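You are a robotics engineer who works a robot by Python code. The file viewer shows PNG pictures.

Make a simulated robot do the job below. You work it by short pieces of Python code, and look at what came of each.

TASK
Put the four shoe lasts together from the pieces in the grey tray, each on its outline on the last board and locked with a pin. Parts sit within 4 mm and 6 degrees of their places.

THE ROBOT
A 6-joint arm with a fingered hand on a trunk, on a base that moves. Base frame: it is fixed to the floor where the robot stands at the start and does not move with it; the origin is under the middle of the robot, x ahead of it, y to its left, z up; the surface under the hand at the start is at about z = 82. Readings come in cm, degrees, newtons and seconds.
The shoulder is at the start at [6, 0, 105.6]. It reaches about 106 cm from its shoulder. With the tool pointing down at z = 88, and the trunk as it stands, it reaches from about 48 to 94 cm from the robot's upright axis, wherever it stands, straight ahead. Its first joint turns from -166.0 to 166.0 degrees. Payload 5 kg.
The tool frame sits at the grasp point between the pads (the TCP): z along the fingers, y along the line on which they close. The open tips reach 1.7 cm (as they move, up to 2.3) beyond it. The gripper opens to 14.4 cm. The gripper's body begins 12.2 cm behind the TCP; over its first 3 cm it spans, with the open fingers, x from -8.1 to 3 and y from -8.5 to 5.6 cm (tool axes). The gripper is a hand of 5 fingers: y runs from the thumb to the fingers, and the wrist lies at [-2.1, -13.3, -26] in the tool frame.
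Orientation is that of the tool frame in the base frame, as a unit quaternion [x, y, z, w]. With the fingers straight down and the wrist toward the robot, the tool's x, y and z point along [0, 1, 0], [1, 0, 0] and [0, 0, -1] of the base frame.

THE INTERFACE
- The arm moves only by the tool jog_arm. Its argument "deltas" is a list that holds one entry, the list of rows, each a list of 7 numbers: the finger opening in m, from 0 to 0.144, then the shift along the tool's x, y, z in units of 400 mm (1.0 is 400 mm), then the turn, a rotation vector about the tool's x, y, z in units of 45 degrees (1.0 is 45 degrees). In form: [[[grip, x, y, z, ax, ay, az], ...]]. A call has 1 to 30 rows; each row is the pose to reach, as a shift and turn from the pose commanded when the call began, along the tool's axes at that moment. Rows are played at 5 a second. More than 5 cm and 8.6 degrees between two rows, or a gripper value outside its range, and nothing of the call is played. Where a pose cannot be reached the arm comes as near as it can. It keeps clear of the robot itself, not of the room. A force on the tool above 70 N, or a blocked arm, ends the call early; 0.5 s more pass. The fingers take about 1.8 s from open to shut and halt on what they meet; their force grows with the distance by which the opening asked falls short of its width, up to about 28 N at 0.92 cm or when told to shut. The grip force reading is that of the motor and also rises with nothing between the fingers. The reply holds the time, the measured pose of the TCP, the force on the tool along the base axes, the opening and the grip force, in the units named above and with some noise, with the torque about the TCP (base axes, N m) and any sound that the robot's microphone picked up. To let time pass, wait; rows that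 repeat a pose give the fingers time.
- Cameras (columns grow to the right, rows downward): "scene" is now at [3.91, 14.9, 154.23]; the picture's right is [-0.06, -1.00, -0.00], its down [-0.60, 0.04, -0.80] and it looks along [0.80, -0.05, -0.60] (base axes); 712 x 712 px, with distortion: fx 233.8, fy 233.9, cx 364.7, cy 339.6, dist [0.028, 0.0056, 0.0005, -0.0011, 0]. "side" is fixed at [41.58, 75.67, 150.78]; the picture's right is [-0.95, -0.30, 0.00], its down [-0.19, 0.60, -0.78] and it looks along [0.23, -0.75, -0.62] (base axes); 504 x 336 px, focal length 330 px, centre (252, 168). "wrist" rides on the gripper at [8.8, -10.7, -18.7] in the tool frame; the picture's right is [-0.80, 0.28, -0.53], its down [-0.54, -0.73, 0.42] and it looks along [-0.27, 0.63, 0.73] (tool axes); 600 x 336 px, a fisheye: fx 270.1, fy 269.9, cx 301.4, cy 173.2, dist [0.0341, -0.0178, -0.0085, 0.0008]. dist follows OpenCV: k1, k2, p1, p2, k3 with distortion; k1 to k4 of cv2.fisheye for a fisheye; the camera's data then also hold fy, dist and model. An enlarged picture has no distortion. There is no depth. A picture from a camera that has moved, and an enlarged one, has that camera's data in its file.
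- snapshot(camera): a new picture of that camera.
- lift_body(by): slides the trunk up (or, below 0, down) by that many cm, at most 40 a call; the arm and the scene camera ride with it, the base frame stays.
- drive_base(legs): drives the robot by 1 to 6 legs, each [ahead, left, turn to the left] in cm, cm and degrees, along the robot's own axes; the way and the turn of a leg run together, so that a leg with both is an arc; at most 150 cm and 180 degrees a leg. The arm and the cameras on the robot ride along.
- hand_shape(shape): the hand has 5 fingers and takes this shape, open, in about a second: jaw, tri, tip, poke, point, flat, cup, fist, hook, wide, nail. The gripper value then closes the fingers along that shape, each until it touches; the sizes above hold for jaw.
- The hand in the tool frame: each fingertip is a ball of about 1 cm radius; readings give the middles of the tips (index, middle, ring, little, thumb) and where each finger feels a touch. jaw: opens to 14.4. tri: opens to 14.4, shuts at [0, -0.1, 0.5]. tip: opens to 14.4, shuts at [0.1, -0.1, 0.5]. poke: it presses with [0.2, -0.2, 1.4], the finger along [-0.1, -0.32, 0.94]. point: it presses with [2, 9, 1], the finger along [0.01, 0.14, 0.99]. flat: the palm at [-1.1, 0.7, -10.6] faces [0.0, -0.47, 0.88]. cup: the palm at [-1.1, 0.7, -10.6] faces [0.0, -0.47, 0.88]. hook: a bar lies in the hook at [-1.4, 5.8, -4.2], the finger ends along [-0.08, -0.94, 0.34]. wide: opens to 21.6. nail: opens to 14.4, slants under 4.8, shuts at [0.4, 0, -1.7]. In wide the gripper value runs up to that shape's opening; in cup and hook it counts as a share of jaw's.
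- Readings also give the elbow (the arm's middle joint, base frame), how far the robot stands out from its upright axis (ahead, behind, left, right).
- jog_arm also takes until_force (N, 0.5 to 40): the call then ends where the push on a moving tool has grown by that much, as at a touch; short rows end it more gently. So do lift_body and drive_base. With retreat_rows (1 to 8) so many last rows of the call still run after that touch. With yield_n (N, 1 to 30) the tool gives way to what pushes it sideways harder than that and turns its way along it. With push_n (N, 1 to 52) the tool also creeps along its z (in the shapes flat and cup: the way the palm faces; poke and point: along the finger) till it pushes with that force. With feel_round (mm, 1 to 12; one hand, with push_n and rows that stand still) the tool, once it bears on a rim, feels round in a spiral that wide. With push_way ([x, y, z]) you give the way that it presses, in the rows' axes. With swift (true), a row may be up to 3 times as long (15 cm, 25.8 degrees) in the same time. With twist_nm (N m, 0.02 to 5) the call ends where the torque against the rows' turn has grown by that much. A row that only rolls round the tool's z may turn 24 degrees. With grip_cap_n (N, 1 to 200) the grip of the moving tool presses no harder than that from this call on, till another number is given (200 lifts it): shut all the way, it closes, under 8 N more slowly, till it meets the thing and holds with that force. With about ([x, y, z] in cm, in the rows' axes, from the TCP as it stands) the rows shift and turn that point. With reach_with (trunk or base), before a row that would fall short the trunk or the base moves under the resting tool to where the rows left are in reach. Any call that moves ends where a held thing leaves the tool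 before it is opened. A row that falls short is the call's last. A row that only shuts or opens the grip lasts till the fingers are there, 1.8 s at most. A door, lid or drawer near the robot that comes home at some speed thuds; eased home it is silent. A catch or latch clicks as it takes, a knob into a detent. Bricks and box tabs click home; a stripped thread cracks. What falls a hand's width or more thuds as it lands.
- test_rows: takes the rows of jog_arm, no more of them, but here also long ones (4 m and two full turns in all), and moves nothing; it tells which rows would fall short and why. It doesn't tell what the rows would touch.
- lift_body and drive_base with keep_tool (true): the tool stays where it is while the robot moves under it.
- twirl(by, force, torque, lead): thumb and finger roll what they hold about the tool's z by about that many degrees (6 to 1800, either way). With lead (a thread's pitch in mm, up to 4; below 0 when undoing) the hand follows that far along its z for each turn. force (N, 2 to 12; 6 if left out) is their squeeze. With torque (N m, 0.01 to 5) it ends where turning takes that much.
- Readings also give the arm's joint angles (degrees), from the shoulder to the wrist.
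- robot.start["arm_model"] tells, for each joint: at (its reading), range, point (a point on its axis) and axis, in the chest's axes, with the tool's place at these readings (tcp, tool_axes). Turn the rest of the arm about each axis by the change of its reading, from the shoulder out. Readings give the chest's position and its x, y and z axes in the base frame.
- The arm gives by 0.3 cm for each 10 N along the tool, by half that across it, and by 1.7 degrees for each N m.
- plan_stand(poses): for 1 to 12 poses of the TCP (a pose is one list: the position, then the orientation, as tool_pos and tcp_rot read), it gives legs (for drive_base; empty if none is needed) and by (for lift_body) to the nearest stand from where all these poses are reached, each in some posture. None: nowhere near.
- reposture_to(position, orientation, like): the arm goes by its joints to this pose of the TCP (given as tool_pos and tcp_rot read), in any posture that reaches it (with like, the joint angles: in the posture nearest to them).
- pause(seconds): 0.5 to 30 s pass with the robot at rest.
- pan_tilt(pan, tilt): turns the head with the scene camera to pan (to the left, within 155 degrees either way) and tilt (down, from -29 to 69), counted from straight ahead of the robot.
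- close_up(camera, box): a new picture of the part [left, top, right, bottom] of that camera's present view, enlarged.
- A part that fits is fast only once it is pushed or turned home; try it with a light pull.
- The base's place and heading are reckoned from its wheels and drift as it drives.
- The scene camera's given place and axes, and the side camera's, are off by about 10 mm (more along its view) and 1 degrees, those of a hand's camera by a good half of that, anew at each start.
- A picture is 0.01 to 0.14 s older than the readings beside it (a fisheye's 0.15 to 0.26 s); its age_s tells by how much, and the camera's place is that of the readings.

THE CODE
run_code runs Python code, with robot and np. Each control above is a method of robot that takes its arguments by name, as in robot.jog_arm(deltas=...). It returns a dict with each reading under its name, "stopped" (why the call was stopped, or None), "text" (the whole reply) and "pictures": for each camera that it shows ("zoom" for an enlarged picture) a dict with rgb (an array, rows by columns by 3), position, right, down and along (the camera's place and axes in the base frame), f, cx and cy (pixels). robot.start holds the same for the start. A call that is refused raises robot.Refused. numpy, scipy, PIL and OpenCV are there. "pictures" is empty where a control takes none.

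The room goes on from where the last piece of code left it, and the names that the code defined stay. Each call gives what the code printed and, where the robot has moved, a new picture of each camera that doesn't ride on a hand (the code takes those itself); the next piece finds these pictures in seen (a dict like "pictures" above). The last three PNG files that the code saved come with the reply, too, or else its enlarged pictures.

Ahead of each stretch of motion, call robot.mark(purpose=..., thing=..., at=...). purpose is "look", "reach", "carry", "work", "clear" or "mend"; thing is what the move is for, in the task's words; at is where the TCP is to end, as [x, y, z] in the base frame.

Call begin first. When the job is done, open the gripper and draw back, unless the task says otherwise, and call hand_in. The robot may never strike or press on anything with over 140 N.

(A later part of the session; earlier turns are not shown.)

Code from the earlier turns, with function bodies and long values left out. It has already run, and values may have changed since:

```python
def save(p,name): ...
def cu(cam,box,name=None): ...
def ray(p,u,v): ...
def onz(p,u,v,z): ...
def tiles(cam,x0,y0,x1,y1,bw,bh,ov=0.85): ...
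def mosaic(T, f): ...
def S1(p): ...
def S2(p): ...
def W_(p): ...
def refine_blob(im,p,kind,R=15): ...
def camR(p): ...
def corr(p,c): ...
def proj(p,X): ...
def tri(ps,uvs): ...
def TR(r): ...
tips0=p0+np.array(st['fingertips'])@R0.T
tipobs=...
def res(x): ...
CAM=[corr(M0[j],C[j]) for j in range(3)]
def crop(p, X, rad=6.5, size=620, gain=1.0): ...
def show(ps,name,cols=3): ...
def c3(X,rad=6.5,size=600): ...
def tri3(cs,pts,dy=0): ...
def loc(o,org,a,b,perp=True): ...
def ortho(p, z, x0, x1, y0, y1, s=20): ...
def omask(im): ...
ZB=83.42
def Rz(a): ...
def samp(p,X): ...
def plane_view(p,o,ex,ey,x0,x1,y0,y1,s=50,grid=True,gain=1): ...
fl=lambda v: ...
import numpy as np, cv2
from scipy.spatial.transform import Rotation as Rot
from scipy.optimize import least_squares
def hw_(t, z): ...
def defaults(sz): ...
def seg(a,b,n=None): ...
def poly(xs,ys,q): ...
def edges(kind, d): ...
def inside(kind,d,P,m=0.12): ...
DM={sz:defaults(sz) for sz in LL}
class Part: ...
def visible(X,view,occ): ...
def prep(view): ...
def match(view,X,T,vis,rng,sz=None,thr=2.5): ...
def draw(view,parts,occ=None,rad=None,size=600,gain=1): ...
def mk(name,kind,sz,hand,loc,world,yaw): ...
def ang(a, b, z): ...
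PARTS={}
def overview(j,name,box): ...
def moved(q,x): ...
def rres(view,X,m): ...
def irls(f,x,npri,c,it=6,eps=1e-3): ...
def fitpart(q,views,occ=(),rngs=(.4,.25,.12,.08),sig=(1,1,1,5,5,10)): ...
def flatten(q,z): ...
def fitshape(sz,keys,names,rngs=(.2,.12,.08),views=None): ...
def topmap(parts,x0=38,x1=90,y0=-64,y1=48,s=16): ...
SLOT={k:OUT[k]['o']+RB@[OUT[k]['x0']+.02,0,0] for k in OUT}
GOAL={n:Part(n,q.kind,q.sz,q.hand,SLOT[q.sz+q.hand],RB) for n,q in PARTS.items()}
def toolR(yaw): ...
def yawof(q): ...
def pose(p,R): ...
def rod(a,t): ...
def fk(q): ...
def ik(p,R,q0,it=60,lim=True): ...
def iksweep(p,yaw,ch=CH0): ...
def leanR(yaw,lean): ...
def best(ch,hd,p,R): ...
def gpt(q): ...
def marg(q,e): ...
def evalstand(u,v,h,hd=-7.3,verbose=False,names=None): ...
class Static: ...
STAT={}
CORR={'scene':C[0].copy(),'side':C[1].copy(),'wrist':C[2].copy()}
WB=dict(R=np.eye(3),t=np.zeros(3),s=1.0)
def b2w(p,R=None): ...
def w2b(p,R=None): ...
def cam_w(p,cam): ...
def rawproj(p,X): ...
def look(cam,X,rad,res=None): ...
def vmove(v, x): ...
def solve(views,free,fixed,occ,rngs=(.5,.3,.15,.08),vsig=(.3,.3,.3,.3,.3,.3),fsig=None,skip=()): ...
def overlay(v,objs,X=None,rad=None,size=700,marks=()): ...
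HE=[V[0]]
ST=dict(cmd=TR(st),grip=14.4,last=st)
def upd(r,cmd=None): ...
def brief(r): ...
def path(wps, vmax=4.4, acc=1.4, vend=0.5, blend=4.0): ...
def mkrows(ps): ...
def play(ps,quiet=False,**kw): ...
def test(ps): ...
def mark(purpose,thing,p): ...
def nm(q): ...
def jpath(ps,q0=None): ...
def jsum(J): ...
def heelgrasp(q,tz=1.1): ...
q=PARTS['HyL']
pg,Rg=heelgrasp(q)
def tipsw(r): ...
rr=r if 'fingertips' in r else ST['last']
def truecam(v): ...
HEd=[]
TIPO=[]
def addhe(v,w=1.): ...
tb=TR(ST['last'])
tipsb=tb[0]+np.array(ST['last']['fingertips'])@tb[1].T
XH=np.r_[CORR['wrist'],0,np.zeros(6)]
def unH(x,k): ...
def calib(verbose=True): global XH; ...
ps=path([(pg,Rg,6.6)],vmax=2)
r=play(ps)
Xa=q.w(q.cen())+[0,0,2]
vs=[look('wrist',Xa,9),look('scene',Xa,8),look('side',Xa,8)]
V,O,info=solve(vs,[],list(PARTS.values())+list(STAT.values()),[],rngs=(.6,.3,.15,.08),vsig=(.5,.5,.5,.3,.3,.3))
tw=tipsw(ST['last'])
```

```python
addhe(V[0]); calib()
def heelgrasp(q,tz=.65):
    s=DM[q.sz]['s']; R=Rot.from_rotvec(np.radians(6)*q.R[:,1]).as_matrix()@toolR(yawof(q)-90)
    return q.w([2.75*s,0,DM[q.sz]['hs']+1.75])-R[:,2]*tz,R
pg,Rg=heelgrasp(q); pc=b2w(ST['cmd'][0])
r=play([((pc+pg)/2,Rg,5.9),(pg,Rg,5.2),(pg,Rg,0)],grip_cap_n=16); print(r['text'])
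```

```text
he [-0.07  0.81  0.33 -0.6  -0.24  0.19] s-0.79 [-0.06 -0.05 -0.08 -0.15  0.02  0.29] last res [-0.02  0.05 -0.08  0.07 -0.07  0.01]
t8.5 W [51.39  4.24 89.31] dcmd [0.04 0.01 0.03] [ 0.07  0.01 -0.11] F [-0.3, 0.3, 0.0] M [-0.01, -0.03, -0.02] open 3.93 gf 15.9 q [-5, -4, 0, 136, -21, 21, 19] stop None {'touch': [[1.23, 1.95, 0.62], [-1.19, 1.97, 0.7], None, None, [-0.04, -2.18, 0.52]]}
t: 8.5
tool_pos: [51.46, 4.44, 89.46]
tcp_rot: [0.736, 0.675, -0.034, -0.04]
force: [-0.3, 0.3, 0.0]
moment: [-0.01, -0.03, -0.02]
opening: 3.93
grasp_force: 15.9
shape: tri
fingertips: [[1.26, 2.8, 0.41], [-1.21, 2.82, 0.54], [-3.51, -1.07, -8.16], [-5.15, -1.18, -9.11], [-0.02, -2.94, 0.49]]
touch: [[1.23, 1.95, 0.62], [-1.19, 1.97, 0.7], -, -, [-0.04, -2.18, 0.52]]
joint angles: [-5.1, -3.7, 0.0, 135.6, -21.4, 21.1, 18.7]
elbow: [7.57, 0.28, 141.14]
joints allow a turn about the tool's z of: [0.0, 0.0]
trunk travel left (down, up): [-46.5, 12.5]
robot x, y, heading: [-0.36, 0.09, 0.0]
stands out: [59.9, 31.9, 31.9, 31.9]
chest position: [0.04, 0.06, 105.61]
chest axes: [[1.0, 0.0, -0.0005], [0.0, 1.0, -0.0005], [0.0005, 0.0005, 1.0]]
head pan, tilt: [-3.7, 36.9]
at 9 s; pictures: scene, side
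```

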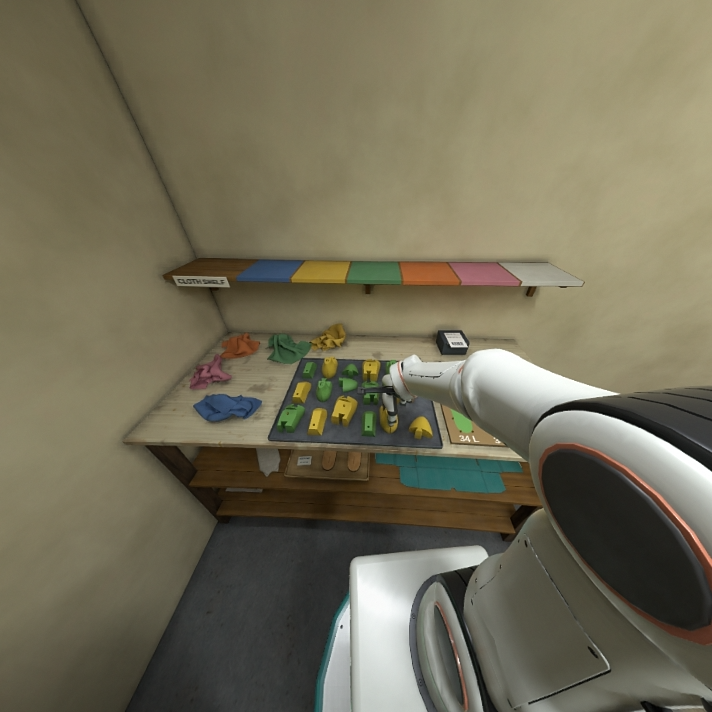

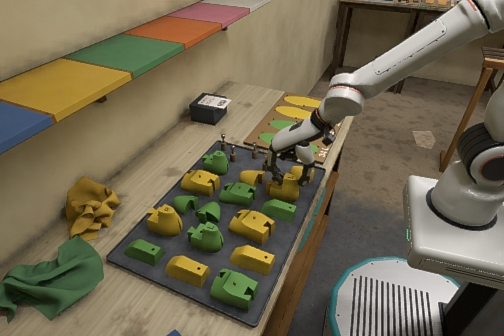

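```python
CAMS=('wrist','scene','side')
def others(q): return [p for p in PARTS.values() if p.name!=q.name]
def sethold(o):
    p,R=b2w(*ST['cmd']); ST['hold']=(R.T@(o.p-p),R.T@o.R); PARTS[o.name]=o
def held(q):
    p,R=b2w(*ST['cmd']); o=q.copy(); o.p=p+R@ST['hold'][0]; o.R=R@ST['hold'][1]; return o
def toolfor(pp,Rp):
    R=Rp@ST['hold'][1].T; return pp-R@ST['hold'][0],R
def rel(o,g,pt=None):
    pt=o.cen() if pt is None else np.asarray(pt)
    return 'd=%s rot=%s'%((g.R.T@(o.w(pt)-g.w(pt))).round(3),np.degrees(Rot.from_matrix(g.R.T@o.R).as_rotvec()).round(2))
def measure(free,aim,cams=CAMS,rad=(10,13,13),rngs=(.5,.3,.15,.08),fsig=None,img='a.png',he=True,zoom=8,vsig=(.3,.3,.3,.3,.3,.3)):
    vs=[look(c,aim,rad[CAMS.index(c)]) for c in cams]; fn=[o.name for o in free]; fixed=[p for p in PARTS.values() if p.name not in fn]
    V,O,info=solve(vs,free,fixed+list(STAT.values()),[],rngs=rngs,vsig=vsig,fsig=fsig); print('\n'.join(info))
    for o in O: print(o.desc(),'sd',o.sd.round(2))
    if img: show([overlay(v,O+fixed+list(STAT.values()),rad=zoom,size=560) for v in V],img,len(V))
    ST['V']=V; ST['vs']=vs
    return V,O
V,O=measure([q],q.w(q.cen())+[0,0,1],img=None); print(rel(O[0],q)); sethold(O[0])
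g=GOAL['HyL']; ph,Rh=toolfor(g.p+[0,0,1.2],g.R); p0,R0=b2w(*ST['cmd'])
ps=path([(p0+[0,0,7],R0,0),(np.r_[ph[:2],p0[2]+7],Rh,0),(ph,Rh,0)]); print(len(ps),jsum(jpath(ps)))
if np.linalg.norm(O[0].w(q.cen())-q.w(q.cen()))<.5:
    mark('carry',nm(q),ph-[0,0,1.2]); r=play(ps)
    h=held(q); V,O=measure([h],h.w(h.cen())); print('vs expected',rel(O[0],h)); print('vs goal',rel(O[0],g))
```

```text
wrist:HyL n64 med0.006 in94%
scene:HyL n33 med0.006 in88%
side:HyL n97 med0.006 in95%
wrist:fixed n212 med0.008 d=[ 0.22 -0.01 -0.04 -0.03 -0.01 -0.  ]
scene:fixed n425 med0.008 d=[-0.27  0.28  0.61  0.18 -0.05 -0.27]
side:fixed n412 med0.008 d=[ 0.02 -0.04 -0.04 -0.03  0.01 -0.01]
HyL H37L c=[53.22  4.08 86.04] ypr=[-4.87  0.23  0.03] sd [0.01 0.01 0.02 0.21 0.14 0.19]
d=[-0.109  0.002  0.011] rot=[ 0.03  0.23 -0.3 ]
17 end [ 56.  21. 102.  23.  49. -86.] min [ -5. -11. 100. -21.  22. -86.] max [ 56.  21. 135.  23.  53.  17.] maxstep 12 err 0.00 sv 4.4
t12.4 W [ 46.59 -42.93  91.28] dcmd [-0.04 -0.02 -0.07] [0.35 0.23 0.16] F [0.4, -0.8, -2.7] M [0.01, 0.02, 0.04] open 3.73 gf 15.6 q [56, 21, 0, 101, 23, 49, -86] stop None {'touch': [[1.29, 2.02, 0.52], [-1.29, 1.93, 0.59], None, None, [-0.01, -2.09, 0.45]]}
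wrist:HyL n58 med0.006 in91%
scene:HyL n70 med0.007 in94%
side:HyL n110 med0.011 in94%
wrist:fixed n92 med0.003 d=[-0.14 -0.14 -0.14  0.1   0.07  0.09]
scene:fixed n170 med0.004 d=[-0.57  0.31  0.52  0.16 -0.07 -0.24]
side:fixed n148 med0.004 d=[ 0.01  0.01  0.01  0.01 -0.    0.03]
HyL H37L c=[ 48.24 -43.39  87.93] ypr=[-6.87  1.85  0.12] sd [0.02 0.02 0.02 0.22 0.12 0.17]
vs expected d=[-0.221 -0.277 -0.19 ] rot=[0.12 1.85 0.39]
vs goal d=[-0.221 -0.277  1.01 ] rot=[0.12 1.85 0.39]
at 12 s; pictures: scene, side, a.png
```

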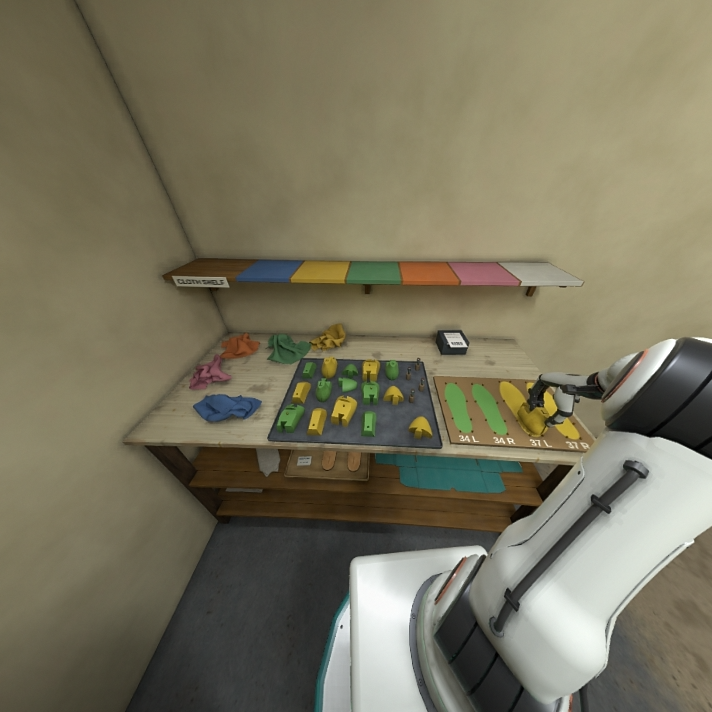

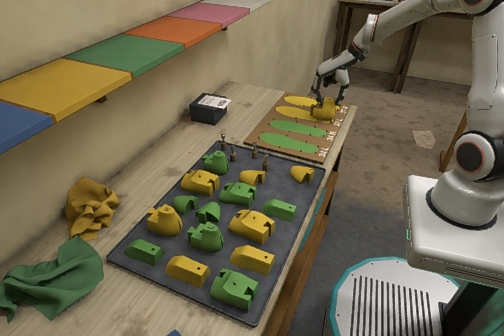

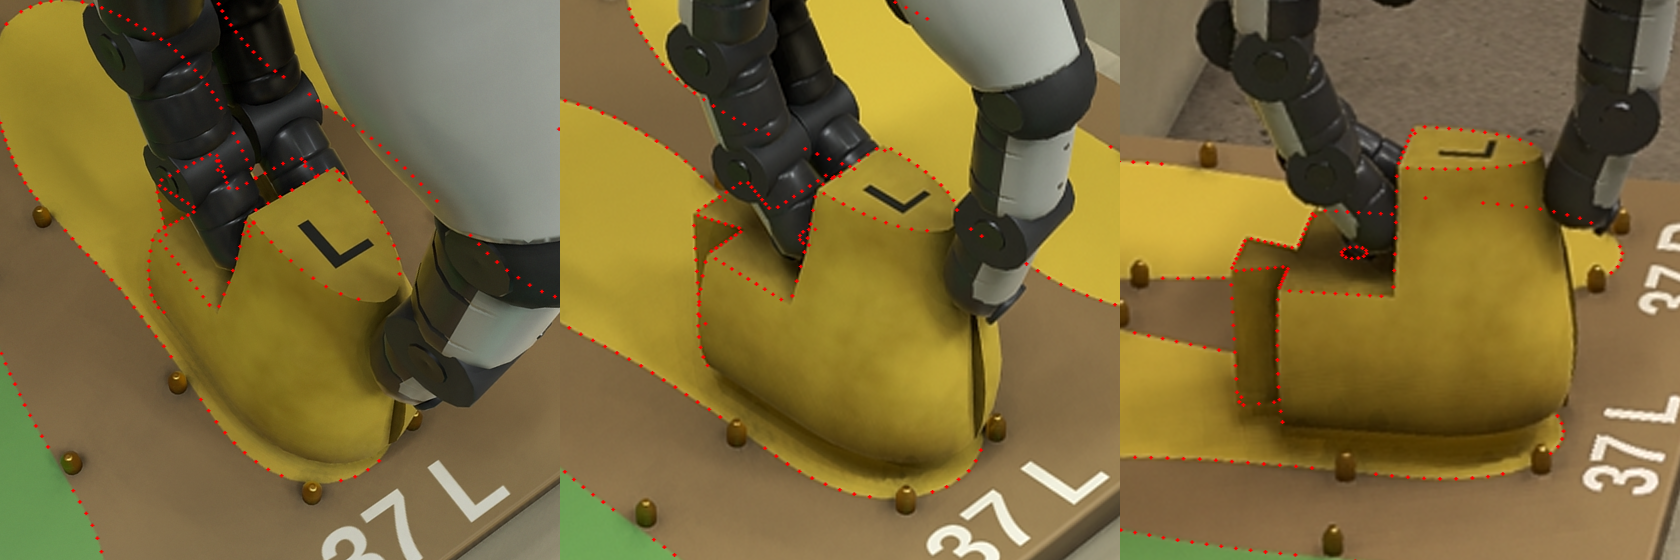

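```python
cw=b2w(*ST['cmd']); sethold(O[0]); HEq=[V[0]]
pf,Rf=toolfor(g.p,g.R); mark('carry',nm(q),pf)
ps=[((cw[0]+pf+[0,0,.95])/2,Rot.from_matrix([cw[1],Rf]).mean().as_matrix(),0)]+[(pf+[0,0,z],Rf,0) for z in (.9,.6,.3,.1,-.03,-.03)]
r=play(ps,until_force=7)
h=held(q); V,O=measure([h],h.w(h.cen())); print('vs expected',rel(O[0],h)); print('vs goal',rel(O[0],g))
```

```text
t14.0 W [ 46.61 -42.73  90.4 ] dcmd [-0.17 -0.1   0.14] [-0.24  0.31  0.03] F [0.2, -0.9, -0.3] M [0.0, 0.02, 0.0] open 3.62 gf 16.2 q [56, 20, 0, 104, 28, 46, -88] stop None {'touch': [[1.3, 1.95, 0.55], [-1.24, 1.93, 0.59], None, None, [0.0, -2.09, 0.57]]}
wrist:HyL n58 med0.007 in95%
scene:HyL n73 med0.006 in96%
side:HyL n104 med0.011 in93%
wrist:fixed n89 med0.003 d=[-0.19 -0.15 -0.22  0.14  0.05  0.04]
scene:fixed n171 med0.004 d=[-0.55  0.31  0.5   0.14 -0.06 -0.26]
side:fixed n152 med0.004 d=[ 0.01  0.03  0.02  0.02 -0.    0.02]
HyL H37L c=[ 48.45 -43.1   87.01] ypr=[-7.78 -0.2  -0.53] sd [0.02 0.02 0.02 0.22 0.12 0.17]
vs expected d=[-0.056  0.038  0.124] rot=[-0.53 -0.19 -0.52]
vs goal d=[-0.056  0.038  0.094] rot=[-0.53 -0.19 -0.52]
at 14 s; pictures: scene, side, a.png
```

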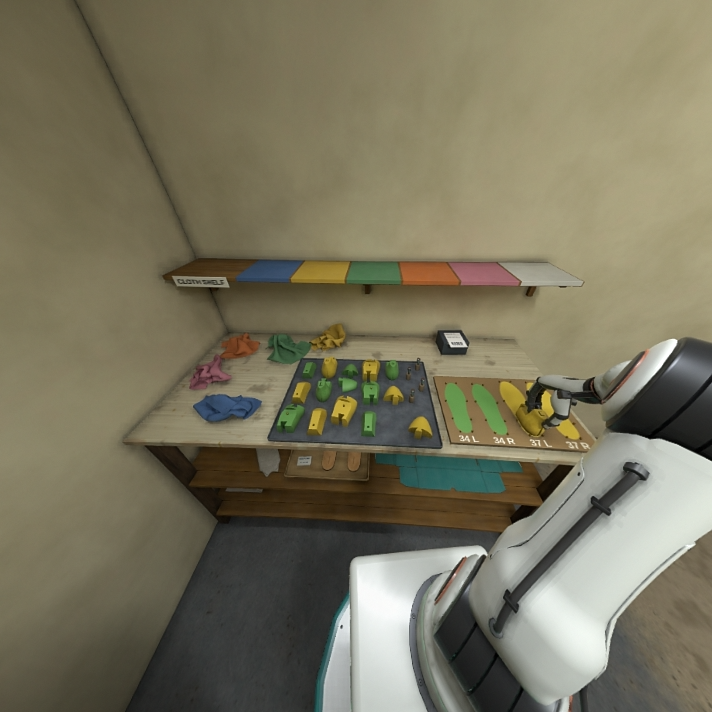

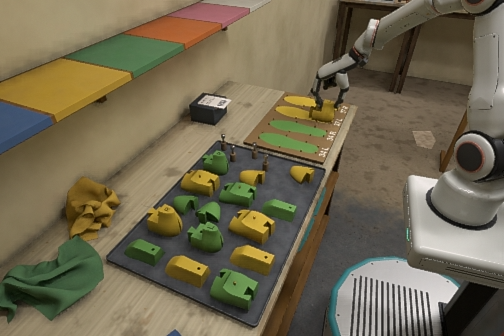

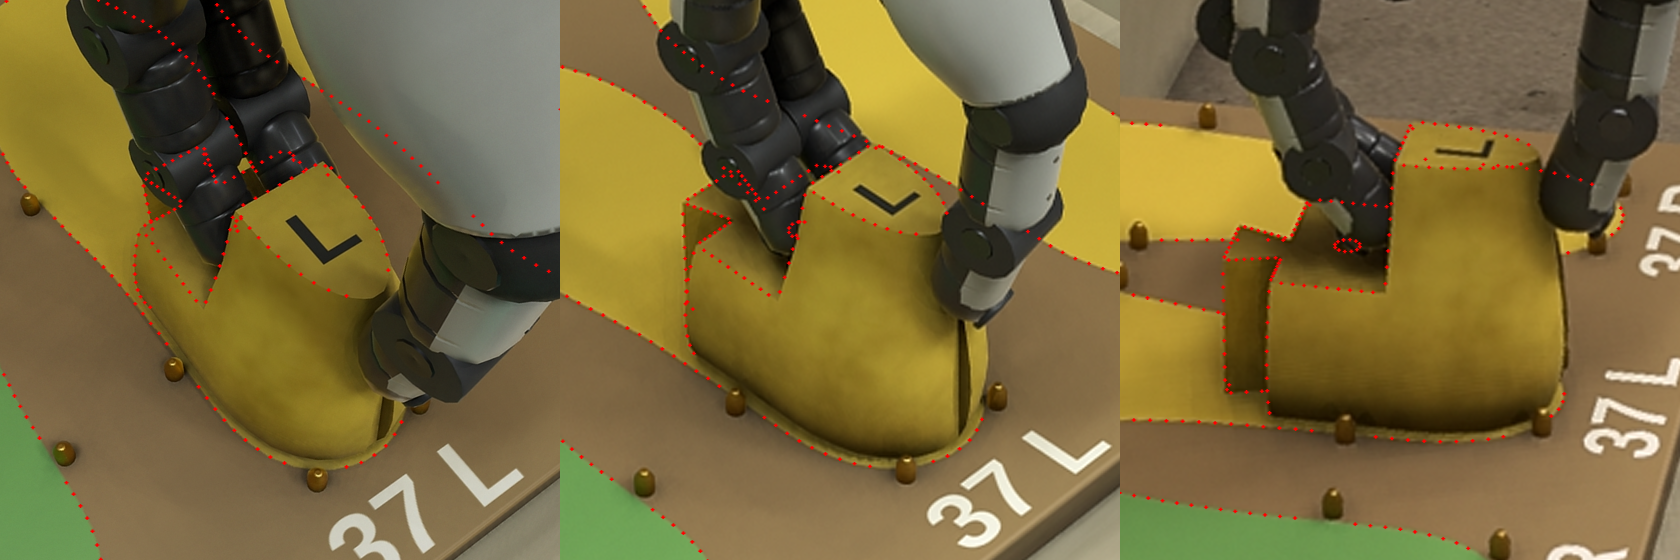

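```python
PARTS['HyL']=O[0]; addhe(V[0]); addhe(HEq[0]); 
def release(q,g_open):
    p0,R0=b2w(*ST['cmd']); mark('clear',nm(q),p0+[0,0,6]); return play([(p0,R0,g_open)],quiet=True)
release(q,6.6); calib()
q=PARTS['HyR']; pg,Rg=heelgrasp(q); p0,R0=b2w(*ST['cmd'])
ps=path([(p0+[0,0,7],R0,6.6),(np.r_[pg[:2],96.5],Rg,6.6),(pg,Rg,6.4)]); print(len(ps),jsum(jpath(ps)))
mark('reach',nm(q),pg); r=play(ps); print(r['fingertips'])
V,O=measure([q],q.w(q.cen())+[0,0,1],cams=('wrist','side')); print(rel(O[0],q))
addhe(V[0]); 
V2,O2=measure([PARTS['HyL']],PARTS['HyL'].w(PARTS['HyL'].cen()),cams=('scene','side'),img='b.png'); print(rel(O2[0],GOAL['HyL']))
```

```text
he [-0.06  0.97  0.56 -0.41 -0.22  0.07] s-0.47 [-0.12 -0.01 -0.06 -0.04  0.14  0.13] last res [-0.    0.01 -0.01 -0.02 -0.07 -0.07]
24 end [-22.  44.  68. -35.  49.  30.] min [-22.   5.  66. -35.  34. -88.] max [ 56.  44. 114.  28.  55.  30.] maxstep 10 err 0.00 sv 7.0
t22.7 W [78.33 25.94 89.1 ] dcmd [-0.09 -0.03 -0.19] [-0.21 -0.09 -0.32] F [-0.5, -0.9, -0.9] M [0.05, 0.01, 0.0] open 6.4 gf 0.1 q [-22, 44, 0, 69, -36, 49, 30] stop None {}
[[1.32, 4.14, 0.58], [-1.18, 4.26, 0.62], [-3.55, -1.04, -7.89], [-5.05, -1.11, -8.83], [0.02, -4.44, 0.39]]
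wrist:HyR n59 med0.007 in85%
side:HyR n62 med0.010 in85%
wrist:fixed n158 med0.009 d=[ 0.14  0.19  0.08  0.07 -0.11 -0.  ]
side:fixed n411 med0.008 d=[ 0.02 -0.05 -0.05 -0.02 -0.04  0.01]
HyR H37R c=[80.39 25.73 86.03] ypr=[-7.15  0.07  0.04] sd [0.03 0.03 0.05 0.26 0.22 0.26]
d=[-0.002  0.005  0.005] rot=[0.04 0.07 0.02]
scene:HyL n95 med0.005 in97%
side:HyL n98 med0.012 in87%
scene:fixed n208 med0.004 d=[-0.23  0.14  0.3   0.03 -0.17 -0.11]
side:fixed n129 med0.003 d=[ 0.02 -0.08 -0.04 -0.01  0.02 -0.01]
HyL H37L c=[ 48.47 -43.1   86.96] ypr=[-7.    0.23 -0.04] sd [0.02 0.04 0.03 0.26 0.16 0.24]
d=[-0.029  0.041  0.045] rot=[-0.04  0.23  0.26]
at 23 s; pictures: scene, side, a.png, b.png
```

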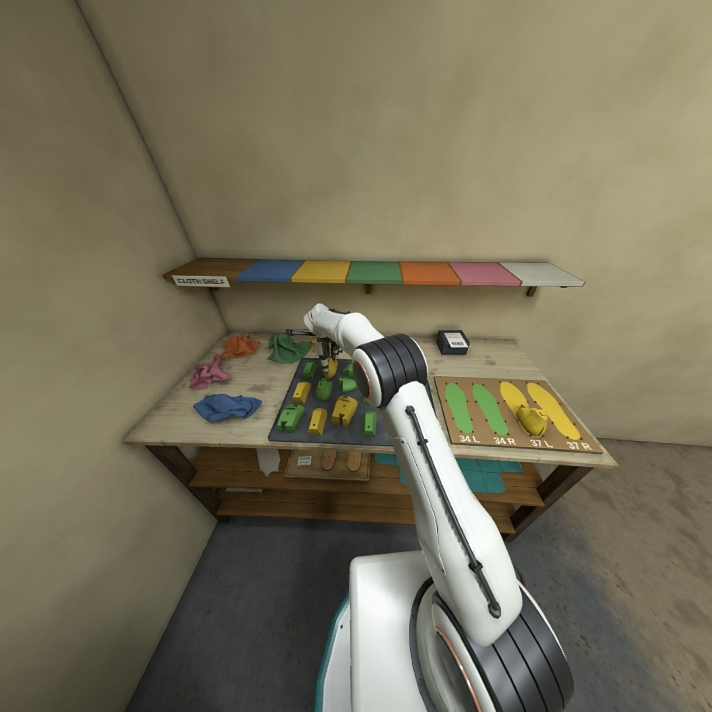

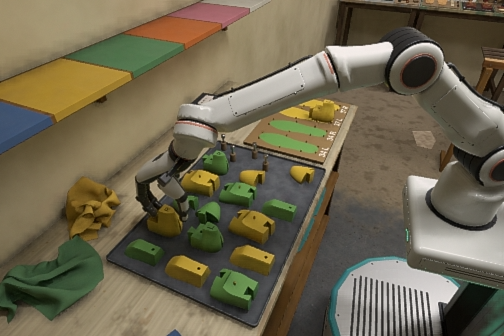

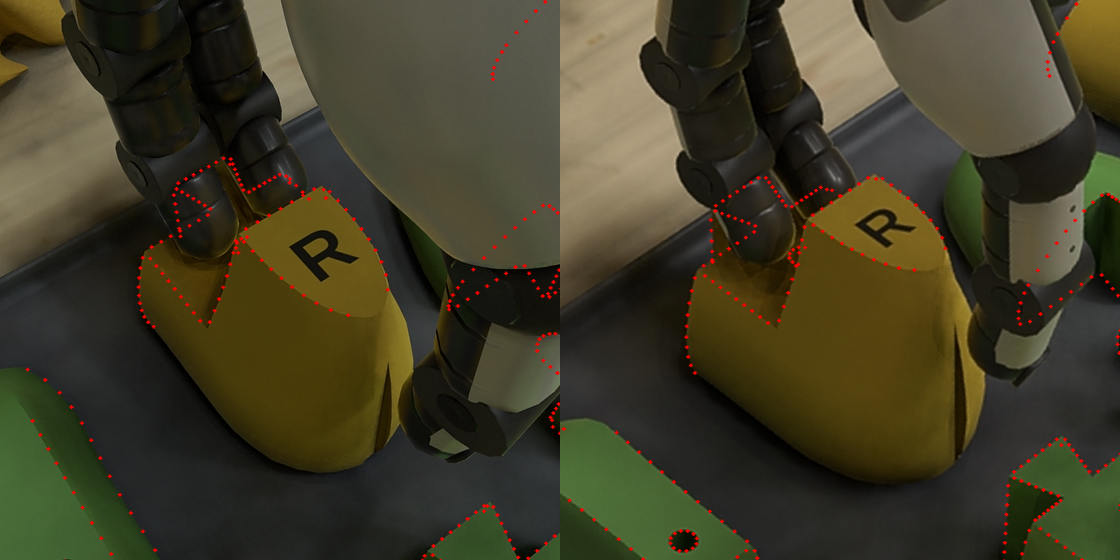

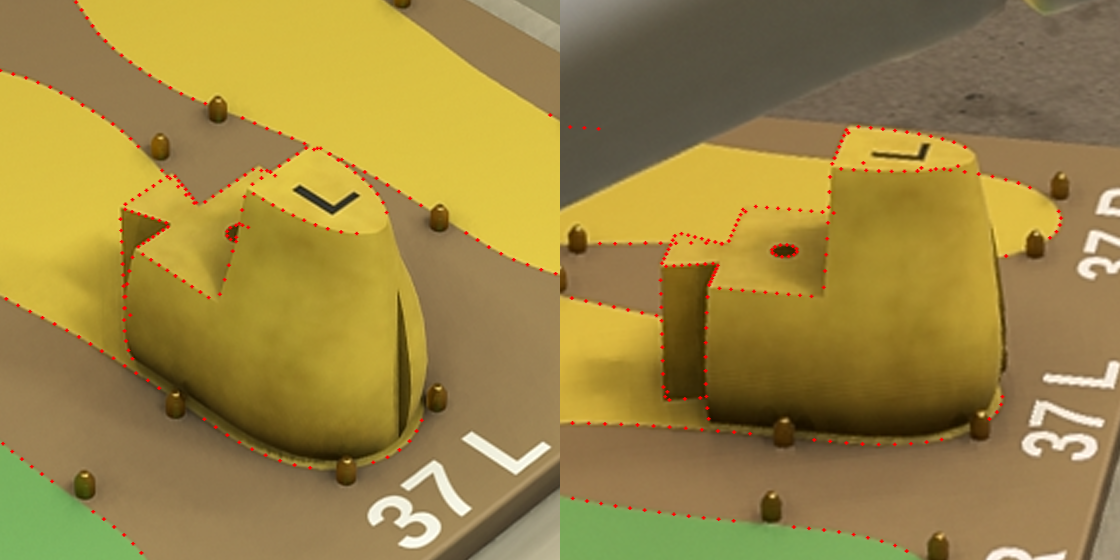

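```python
o=O2[0]; flatten(o,ZB+.03); PARTS['HyL']=o; ZS=ZB+.03
for k in SLOT: SLOT[k][2]=ZS
for n,g in GOAL.items(): g.p[2]=ZS
calib()
def grip(q,pg,Rg,w,cap=16):
    pc,Rc=b2w(*ST['cmd']); mark('reach',nm(q),pg)
    r=play([((pc+pg)/2,Rg,(ST['grip']+w)/2),(pg,Rg,w),(pg,Rg,0)],grip_cap_n=cap); print(r['fingertips']); return r
def carry(q,g,zsole,hover,via=None,show_=True):
    h=held(q); zs=h.w([0,0,DM[q.sz]['hs'] if q.kind=='B' else 0])[2]; p0,R0=b2w(*ST['cmd']); zt=p0[2]+zsole-zs
    ph,Rh=toolfor(g.p+[0,0,hover],g.R)
    wp=[(np.r_[p0[:2],zt],R0,0)]+(via(p0,R0,ph,Rh,zt) if via else [])+[(np.r_[ph[:2],max(zt,ph[2]+1.5)],Rh,0),(ph,Rh,0)]
    ps=path(wp,blend=3.5); J=jpath(ps); print(len(ps),jsum(J)); assert J[:,6].max()<.1 and np.abs(J[:,5]).max()<171 and J[:,2].max()<146
    mark('carry',nm(q),ph-[0,0,hover]); return play(ps)
def setdown(q,g,h0,dz=-.02,F=7):
    cw=b2w(*ST['cmd']); pf,Rf=toolfor(g.p,g.R); mark('carry',nm(q),pf)
    ps=[((cw[0]+pf+[0,0,h0])/2,Rot.from_matrix([cw[1],Rf]).mean().as_matrix(),0)]+[(pf+[0,0,z],Rf,0) for z in (h0-.1,.6,.3,.1,dz,dz)]
    return play(ps,until_force=F)
r=grip(q,pg,Rg,5.2)
V,O=measure([q],q.w(q.cen())+[0,0,1],cams=('wrist','side'),img=None); print(rel(O[0],q)); sethold(O[0])
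g=GOAL[q.name]
if r['touch'][0] and r['touch'][1] and r['touch'][4]:
    r=carry(q,g,93,1.25); h=held(q); V,O=measure([h],h.w(h.cen())); print('vs goal',rel(O[0],g))
```

```text
he [-0.1   0.92  0.55 -0.47 -0.23  0.03] s-0.27 [-0.07 -0.02 -0.09 -0.    0.06  0.12] last res [-0.06 -0.07 -0.01 -0.06  0.1   0.  ]
t25.1 W [78.42 25.79 88.99] dcmd [-0.   -0.18 -0.3 ] [-0.26 -0.24 -0.32] F [0.5, -0.3, -0.2] M [-0.01, -0.05, 0.01] open 3.68 gf 16.0 q [-22, 43, 0, 69, -36, 49, 31] stop None {'touch': [[1.3, 1.73, 0.61], [-1.28, 1.78, 0.63], None, None, [0.21, -2.39, 0.5]]}
[[1.31, 2.63, 0.54], [-1.28, 2.6, 0.51], [-3.47, -0.99, -8.5], [-5.09, -0.95, -9.44], [0.03, -3.2, 0.42]]
wrist:HyR n60 med0.007 in93%
side:HyR n57 med0.010 in93%
wrist:fixed n174 med0.009 d=[-0.04 -0.08  0.03  0.04 -0.05  0.  ]
side:fixed n414 med0.008 d=[ 0.03 -0.07 -0.07 -0.04 -0.03  0.  ]
HyR H37R c=[80.13 25.78 86.05] ypr=[-8.09  0.18  0.16] sd [0.03 0.03 0.05 0.23 0.19 0.24]
d=[-0.265  0.022  0.024] rot=[ 0.16  0.18 -0.91]
27 end [ 63.  35.  80.  17.  60. -91.] min [-22.   7.  64. -35.  41. -91.] max [ 63.  43. 107.  17.  68.  29.] maxstep 8 err 0.00 sv 7.8
t31.6 W [ 45.42 -54.21  91.55] dcmd [0.09 0.02 0.12] [ 0.01  0.24 -0.02] F [0.0, 0.4, -1.5] M [0.0, 0.04, -0.01] open 3.5 gf 15.7 q [63, 34, 0, 81, 17, 60, -90] stop None {'touch': [[1.19, 1.85, 0.58], [-1.24, 1.81, 0.67], None, None, [0.31, -2.39, 0.46]]}
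wrist:HyR n55 med0.006 in95%
scene:HyR n55 med0.007 in100%
side:HyR n92 med0.010 in96%
wrist:fixed n114 med0.005 d=[ 0.16 -0.03  0.05 -0.06 -0.07  0.06]
scene:fixed n176 med0.007 d=[-0.15  0.08  0.17  0.02 -0.18 -0.11]
side:fixed n176 med0.008 d=[ 0.03 -0.15 -0.1   0.   -0.13  0.07]
HyR H37R c=[ 47.09 -54.23  88.32] ypr=[-8.87  1.1  -0.48] sd [0.02 0.02 0.02 0.23 0.14 0.2 ]
vs goal d=[0.013 0.181 1.366] rot=[-0.46  1.1  -1.6 ]
at 32 s; pictures: scene, side, a.png
```

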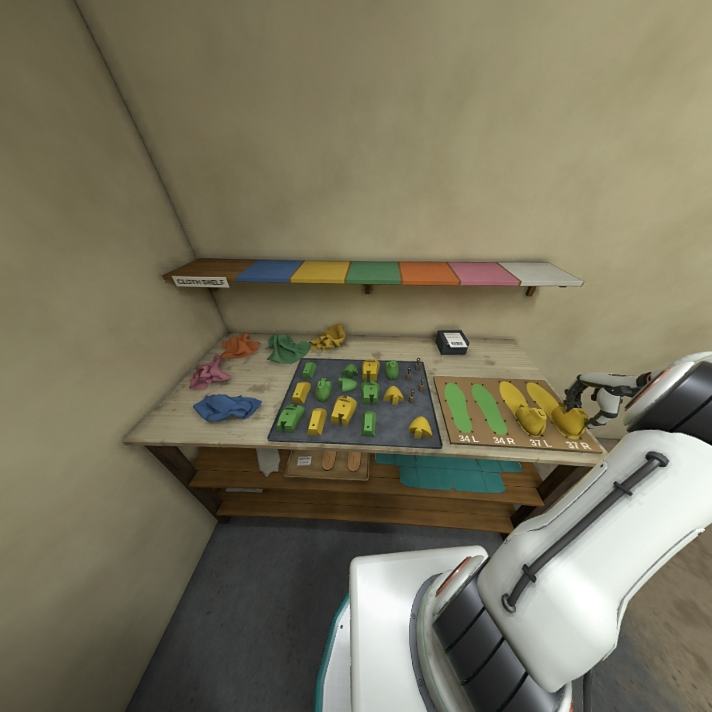

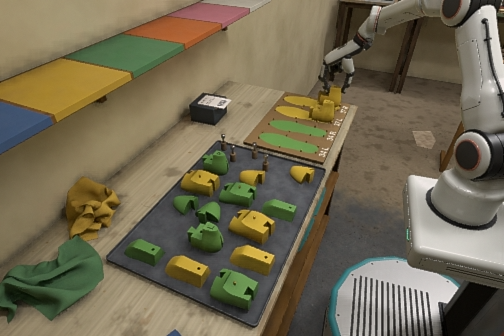

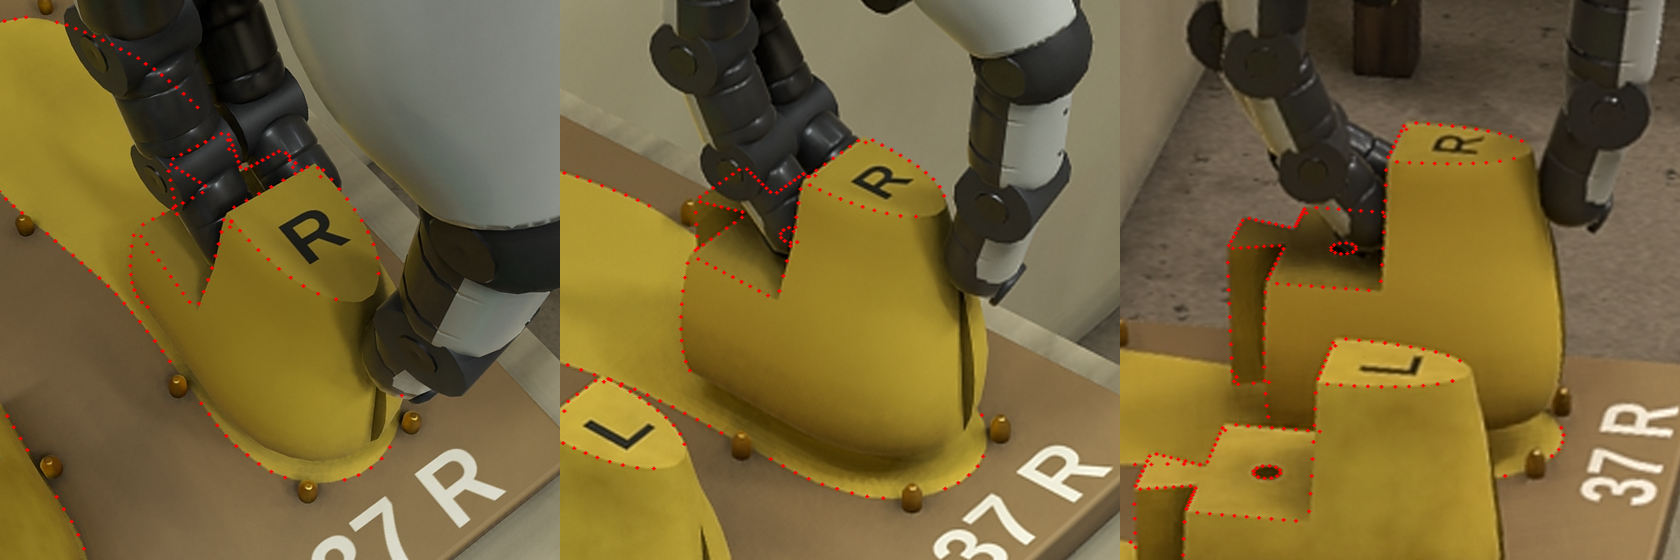

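```python
sethold(O[0]); addhe(V[0])
r=setdown(q,g,1.1)
h=held(q); V,O=measure([h],h.w(h.cen())); print('vs goal',rel(O[0],g))
```

```text
t33.1 W [ 45.13 -54.38  89.99] dcmd [-0.11  0.09 -0.01] [ 0.18  0.07 -0.1 ] F [0.7, 0.5, -1.2] M [0.01, 0.03, -0.01] open 3.5 gf 16.1 q [64, 36, 0, 81, 20, 60, -94] stop None {'touch': [[1.2, 1.86, 0.64], [-1.17, 1.8, 0.63], None, None, [0.3, -2.47, 0.51]]}
wrist:HyR n52 med0.006 in92%
scene:HyR n58 med0.005 in97%
side:HyR n92 med0.009 in95%
wrist:fixed n103 med0.005 d=[ 0.16 -0.09 -0.02 -0.04 -0.07  0.08]
scene:fixed n173 med0.006 d=[-0.14  0.09  0.18 -0.02 -0.2  -0.04]
side:fixed n184 med0.007 d=[ 0.04 -0.14 -0.09 -0.02 -0.1   0.11]
HyR H37R c=[ 46.98 -54.27  86.99] ypr=[-7.42 -0.1   0.32] sd [0.02 0.02 0.02 0.24 0.15 0.21]
vs goal d=[-0.089  0.12   0.038] rot=[ 0.32 -0.1  -0.16]
at 33 s; pictures: scene, side, a.png
```

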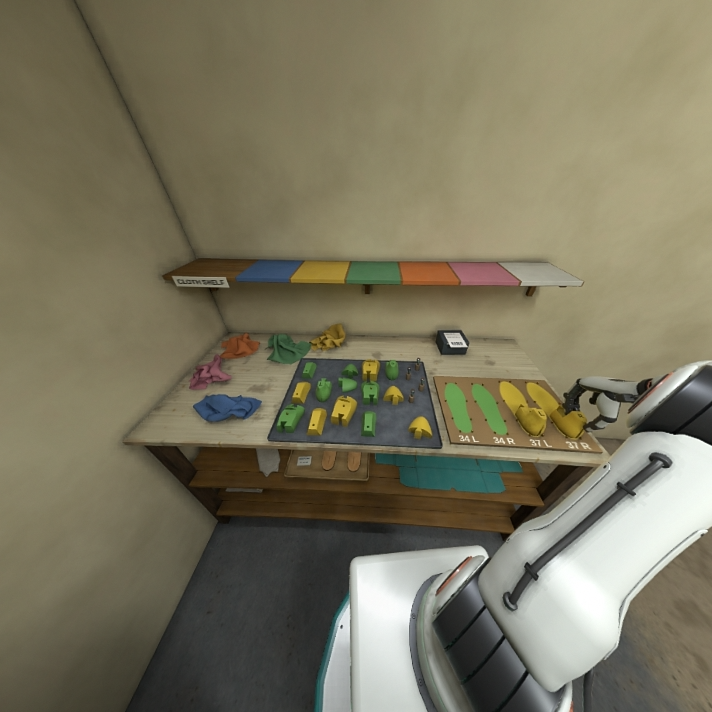

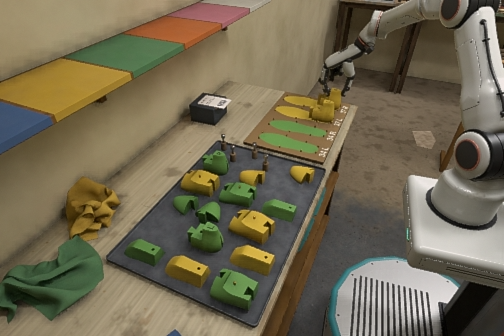

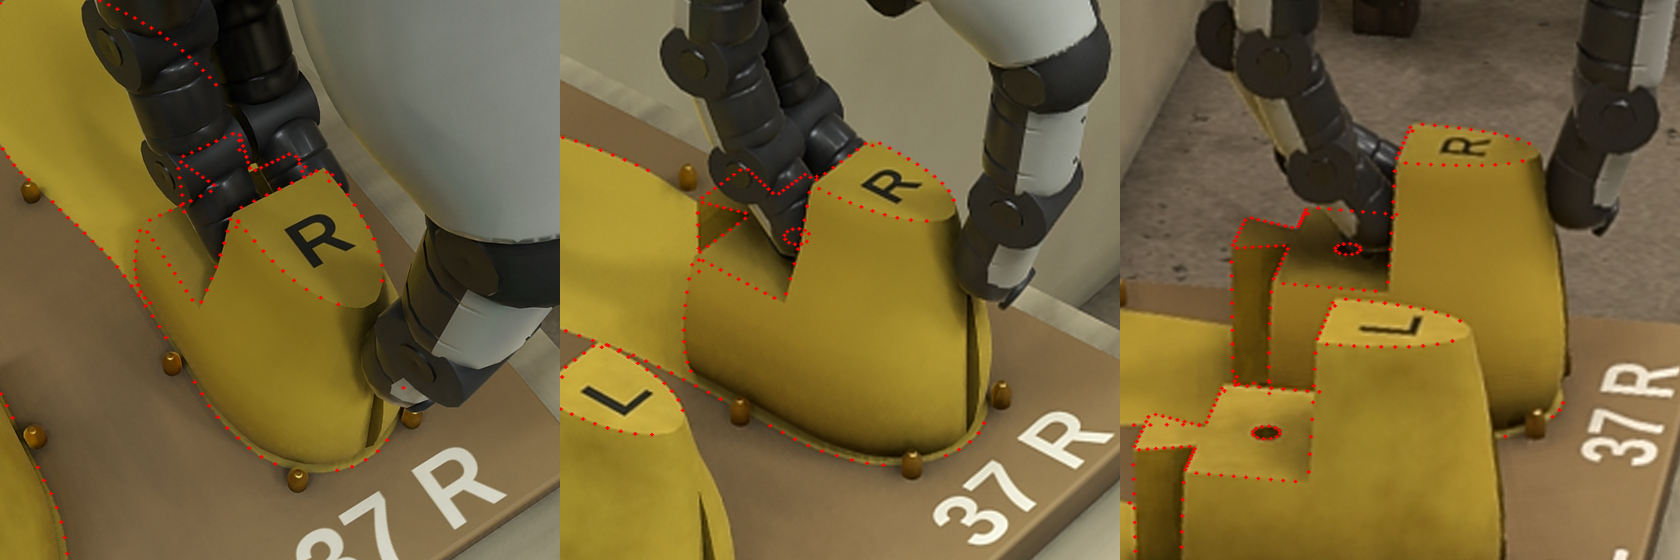

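```python
def settle(n,cams=('scene','side'),img='b.png'):
    q=PARTS[n]; V,O=measure([q],q.w(q.cen()),cams=cams,img=img,rngs=(.3,.15,.08)); print('placed',n,rel(O[0],GOAL[n])); PARTS[n]=O[0]; return O[0]
PARTS[q.name]=O[0]; addhe(V[0]); release(q,6.4); calib()
def goheel(n):
    q=PARTS[n]; pg,Rg=heelgrasp(q); p0,R0=b2w(*ST['cmd'])
    ps=path([(np.r_[p0[:2],96.5],R0,6.4),(np.r_[pg[:2],96],Rg,6.2),(pg,Rg,6.0)]); print(len(ps),jsum(jpath(ps)))
    mark('reach',nm(q),pg); r=play(ps); print(r['fingertips'])
    V,O=measure([q],q.w(q.cen())+[0,0,1],cams=('wrist','side')); print(rel(O[0],q)); addhe(V[0]); return q,pg,Rg,V
q,pg,Rg,V=goheel('HgR')
o=settle('HyR'); 
```

```text
he [-0.09  0.88  0.53 -0.53 -0.23  0.09] s-0.26 [-0.02 -0.04 -0.12 -0.03  0.02  0.22] last res [-0.06  0.06  0.03  0.03  0.06 -0.06]
20 end [  2.  30.  91. -15.  32.   3.] min [  2.  16.  79. -15.  32. -94.] max [ 64.  35. 101.  19.  65.   3.] maxstep 8 err 0.00 sv 7.3
t39.7 W [75.19 -1.04 89.09] dcmd [ 0.07 -0.02  0.17] [-0.08  0.2   0.12] F [-0.6, -0.2, 0.0] M [-0.03, -0.02, 0.02] open 6.06 gf 0.1 q [2, 30, 0, 91, -15, 33, 2] stop None {}
[[1.24, 4.04, 0.59], [-1.25, 3.97, 0.63], [-3.45, -0.92, -7.83], [-5.11, -1.08, -8.79], [0.04, -4.19, 0.37]]
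wrist:HgR n73 med0.006 in85%
side:HgR n77 med0.006 in94%
wrist:fixed n82 med0.008 d=[-0.02  0.06 -0.03  0.02  0.08 -0.13]
side:fixed n341 med0.009 d=[ 0.   -0.03 -0.03  0.03  0.01 -0.03]
HgR H34R c=[76.91 -1.27 85.68] ypr=[-7.15  0.15  0.23] sd [0.02 0.02 0.03 0.27 0.18 0.21]
d=[ 0.004 -0.021 -0.026] rot=[0.23 0.15 0.14]
scene:HyR n97 med0.006 in98%
side:HyR n114 med0.011 in89%
scene:fixed n165 med0.007 d=[-0.21  0.08  0.13  0.03 -0.19 -0.18]
side:fixed n179 med0.008 d=[ 0.02 -0.16 -0.1  -0.   -0.09 -0.01]
HyR H37R c=[ 47.   -54.25  86.96] ypr=[-6.79  0.08 -0.07] sd [0.03 0.05 0.04 0.24 0.17 0.22]
placed HyR d=[-0.075  0.151  0.011] rot=[-0.07  0.08  0.47]
at 40 s; pictures: scene, side, a.png, b.png
```

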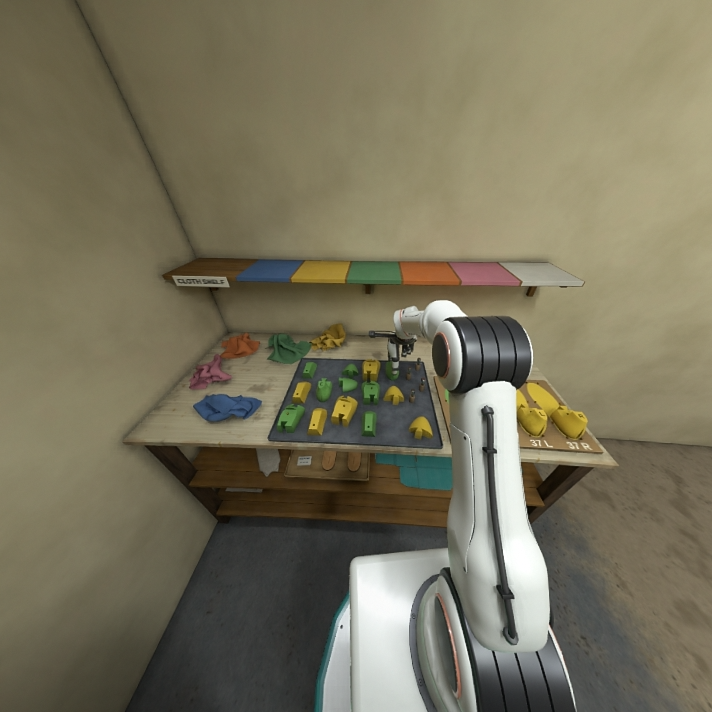

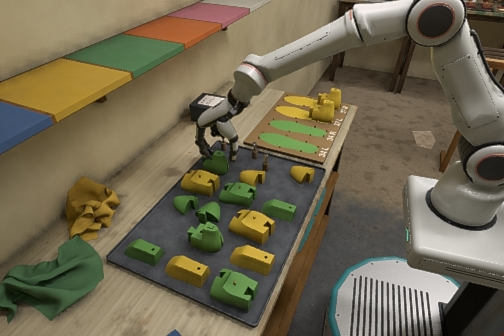

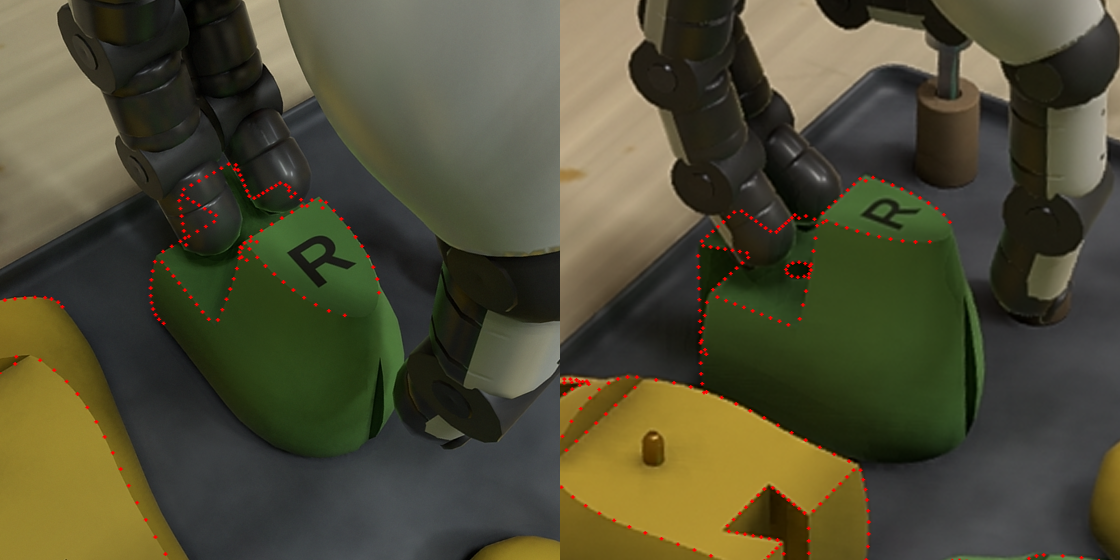

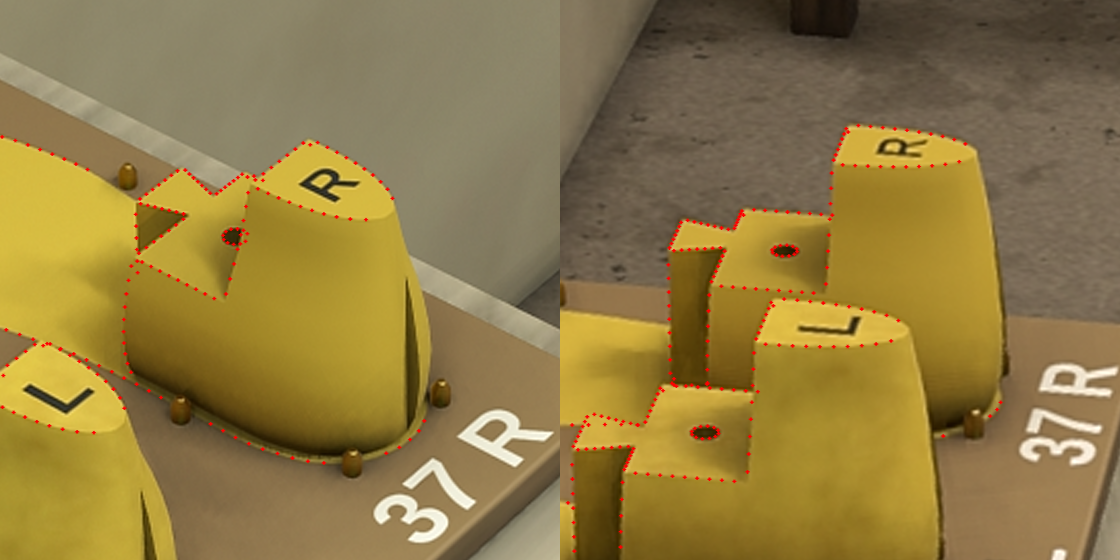

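```python
flatten(PARTS['HyR'],ZS); calib()
def heelcarry(q,pg,Rg,zsole):
    r=grip(q,pg,Rg,4.8)
    V,O=measure([q],q.w(q.cen())+[0,0,1],cams=('wrist','side'),img=None); print(rel(O[0],q)); sethold(O[0])
    g=GOAL[q.name]; assert r['touch'][0] and r['touch'][1] and r['touch'][4]
    r=carry(q,g,zsole,1.25); h=held(q); V,O=measure([h],h.w(h.cen())); print('vs goal',rel(O[0],g)); sethold(O[0]); addhe(V[0]); return g
g=heelcarry(q,pg,Rg,91)
```

```text
he [-0.11  0.88  0.52 -0.53 -0.21  0.11] s-0.25 [-0.02 -0.03 -0.12 -0.02  0.04  0.23] last res [ 0.01 -0.04  0.02 -0.02 -0.07  0.12]
t41.8 W [75.14 -1.04 88.9 ] dcmd [ 0.02 -0.02 -0.02] [-0.24  0.23  0.14] F [-0.2, 0.2, 0.4] M [-0.01, -0.02, -0.02] open 3.45 gf 16.4 q [2, 30, 0, 91, -15, 33, 2] stop None {'touch': [[1.14, 1.86, 0.49], [-1.15, 1.83, 0.58], None, None, [0.19, -1.93, 0.51]]}
[[1.2, 2.65, 0.64], [-1.18, 2.77, 0.51], [-3.52, -1.0, -8.15], [-5.12, -1.1, -9.07], [-0.03, -2.72, 0.39]]
wrist:HgR n62 med0.010 in90%
side:HgR n68 med0.012 in93%
wrist:fixed n77 med0.012 d=[-0.   -0.23  0.04 -0.28  0.12  0.06]
side:fixed n341 med0.009 d=[-0.02 -0.02 -0.03  0.08  0.09 -0.14]
HgR H34R c=[76.81 -1.26 85.68] ypr=[-7.34  0.28  0.23] sd [0.03 0.02 0.04 0.29 0.19 0.25]
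d=[-0.089 -0.023 -0.03 ] rot=[ 0.23  0.28 -0.06]
16 end [ 47.  10. 117.  27.  39. -77.] min [  2.   5.  88. -16.  34. -77.] max [ 47.  30. 117.  27.  45.   2.] maxstep 8 err 0.01 sv 7.5
t46.1 W [ 47.67 -32.51  91.26] dcmd [-0.1  -0.17  0.14] [0.01 0.15 0.06] F [0.1, 0.1, -2.5] M [0.0, 0.04, -0.01] open 3.36 gf 15.8 q [47, 10, 0, 117, 26, 39, -76] stop None {'touch': [[1.36, 1.97, 0.63], [-1.19, 1.91, 0.63], None, None, [0.08, -1.87, 0.48]]}
wrist:HgR n56 med0.006 in93%
scene:HgR n62 med0.007 in92%
side:HgR n93 med0.010 in96%
wrist:fixed n104 med0.004 d=[-0.09 -0.13 -0.03 -0.03  0.02  0.01]
scene:fixed n232 med0.005 d=[-0.24  0.14  0.24  0.05 -0.23 -0.14]
side:fixed n281 med0.003 d=[ 0.02 -0.12 -0.09 -0.03 -0.06  0.  ]
HgR H34R c=[ 49.51 -32.43  87.93] ypr=[-7.91  0.6  -0.55] sd [0.02 0.02 0.02 0.21 0.14 0.19]
vs goal d=[0.01  0.17  1.291] rot=[-0.55  0.61 -0.64]
at 46 s; pictures: scene, side, a.png
```

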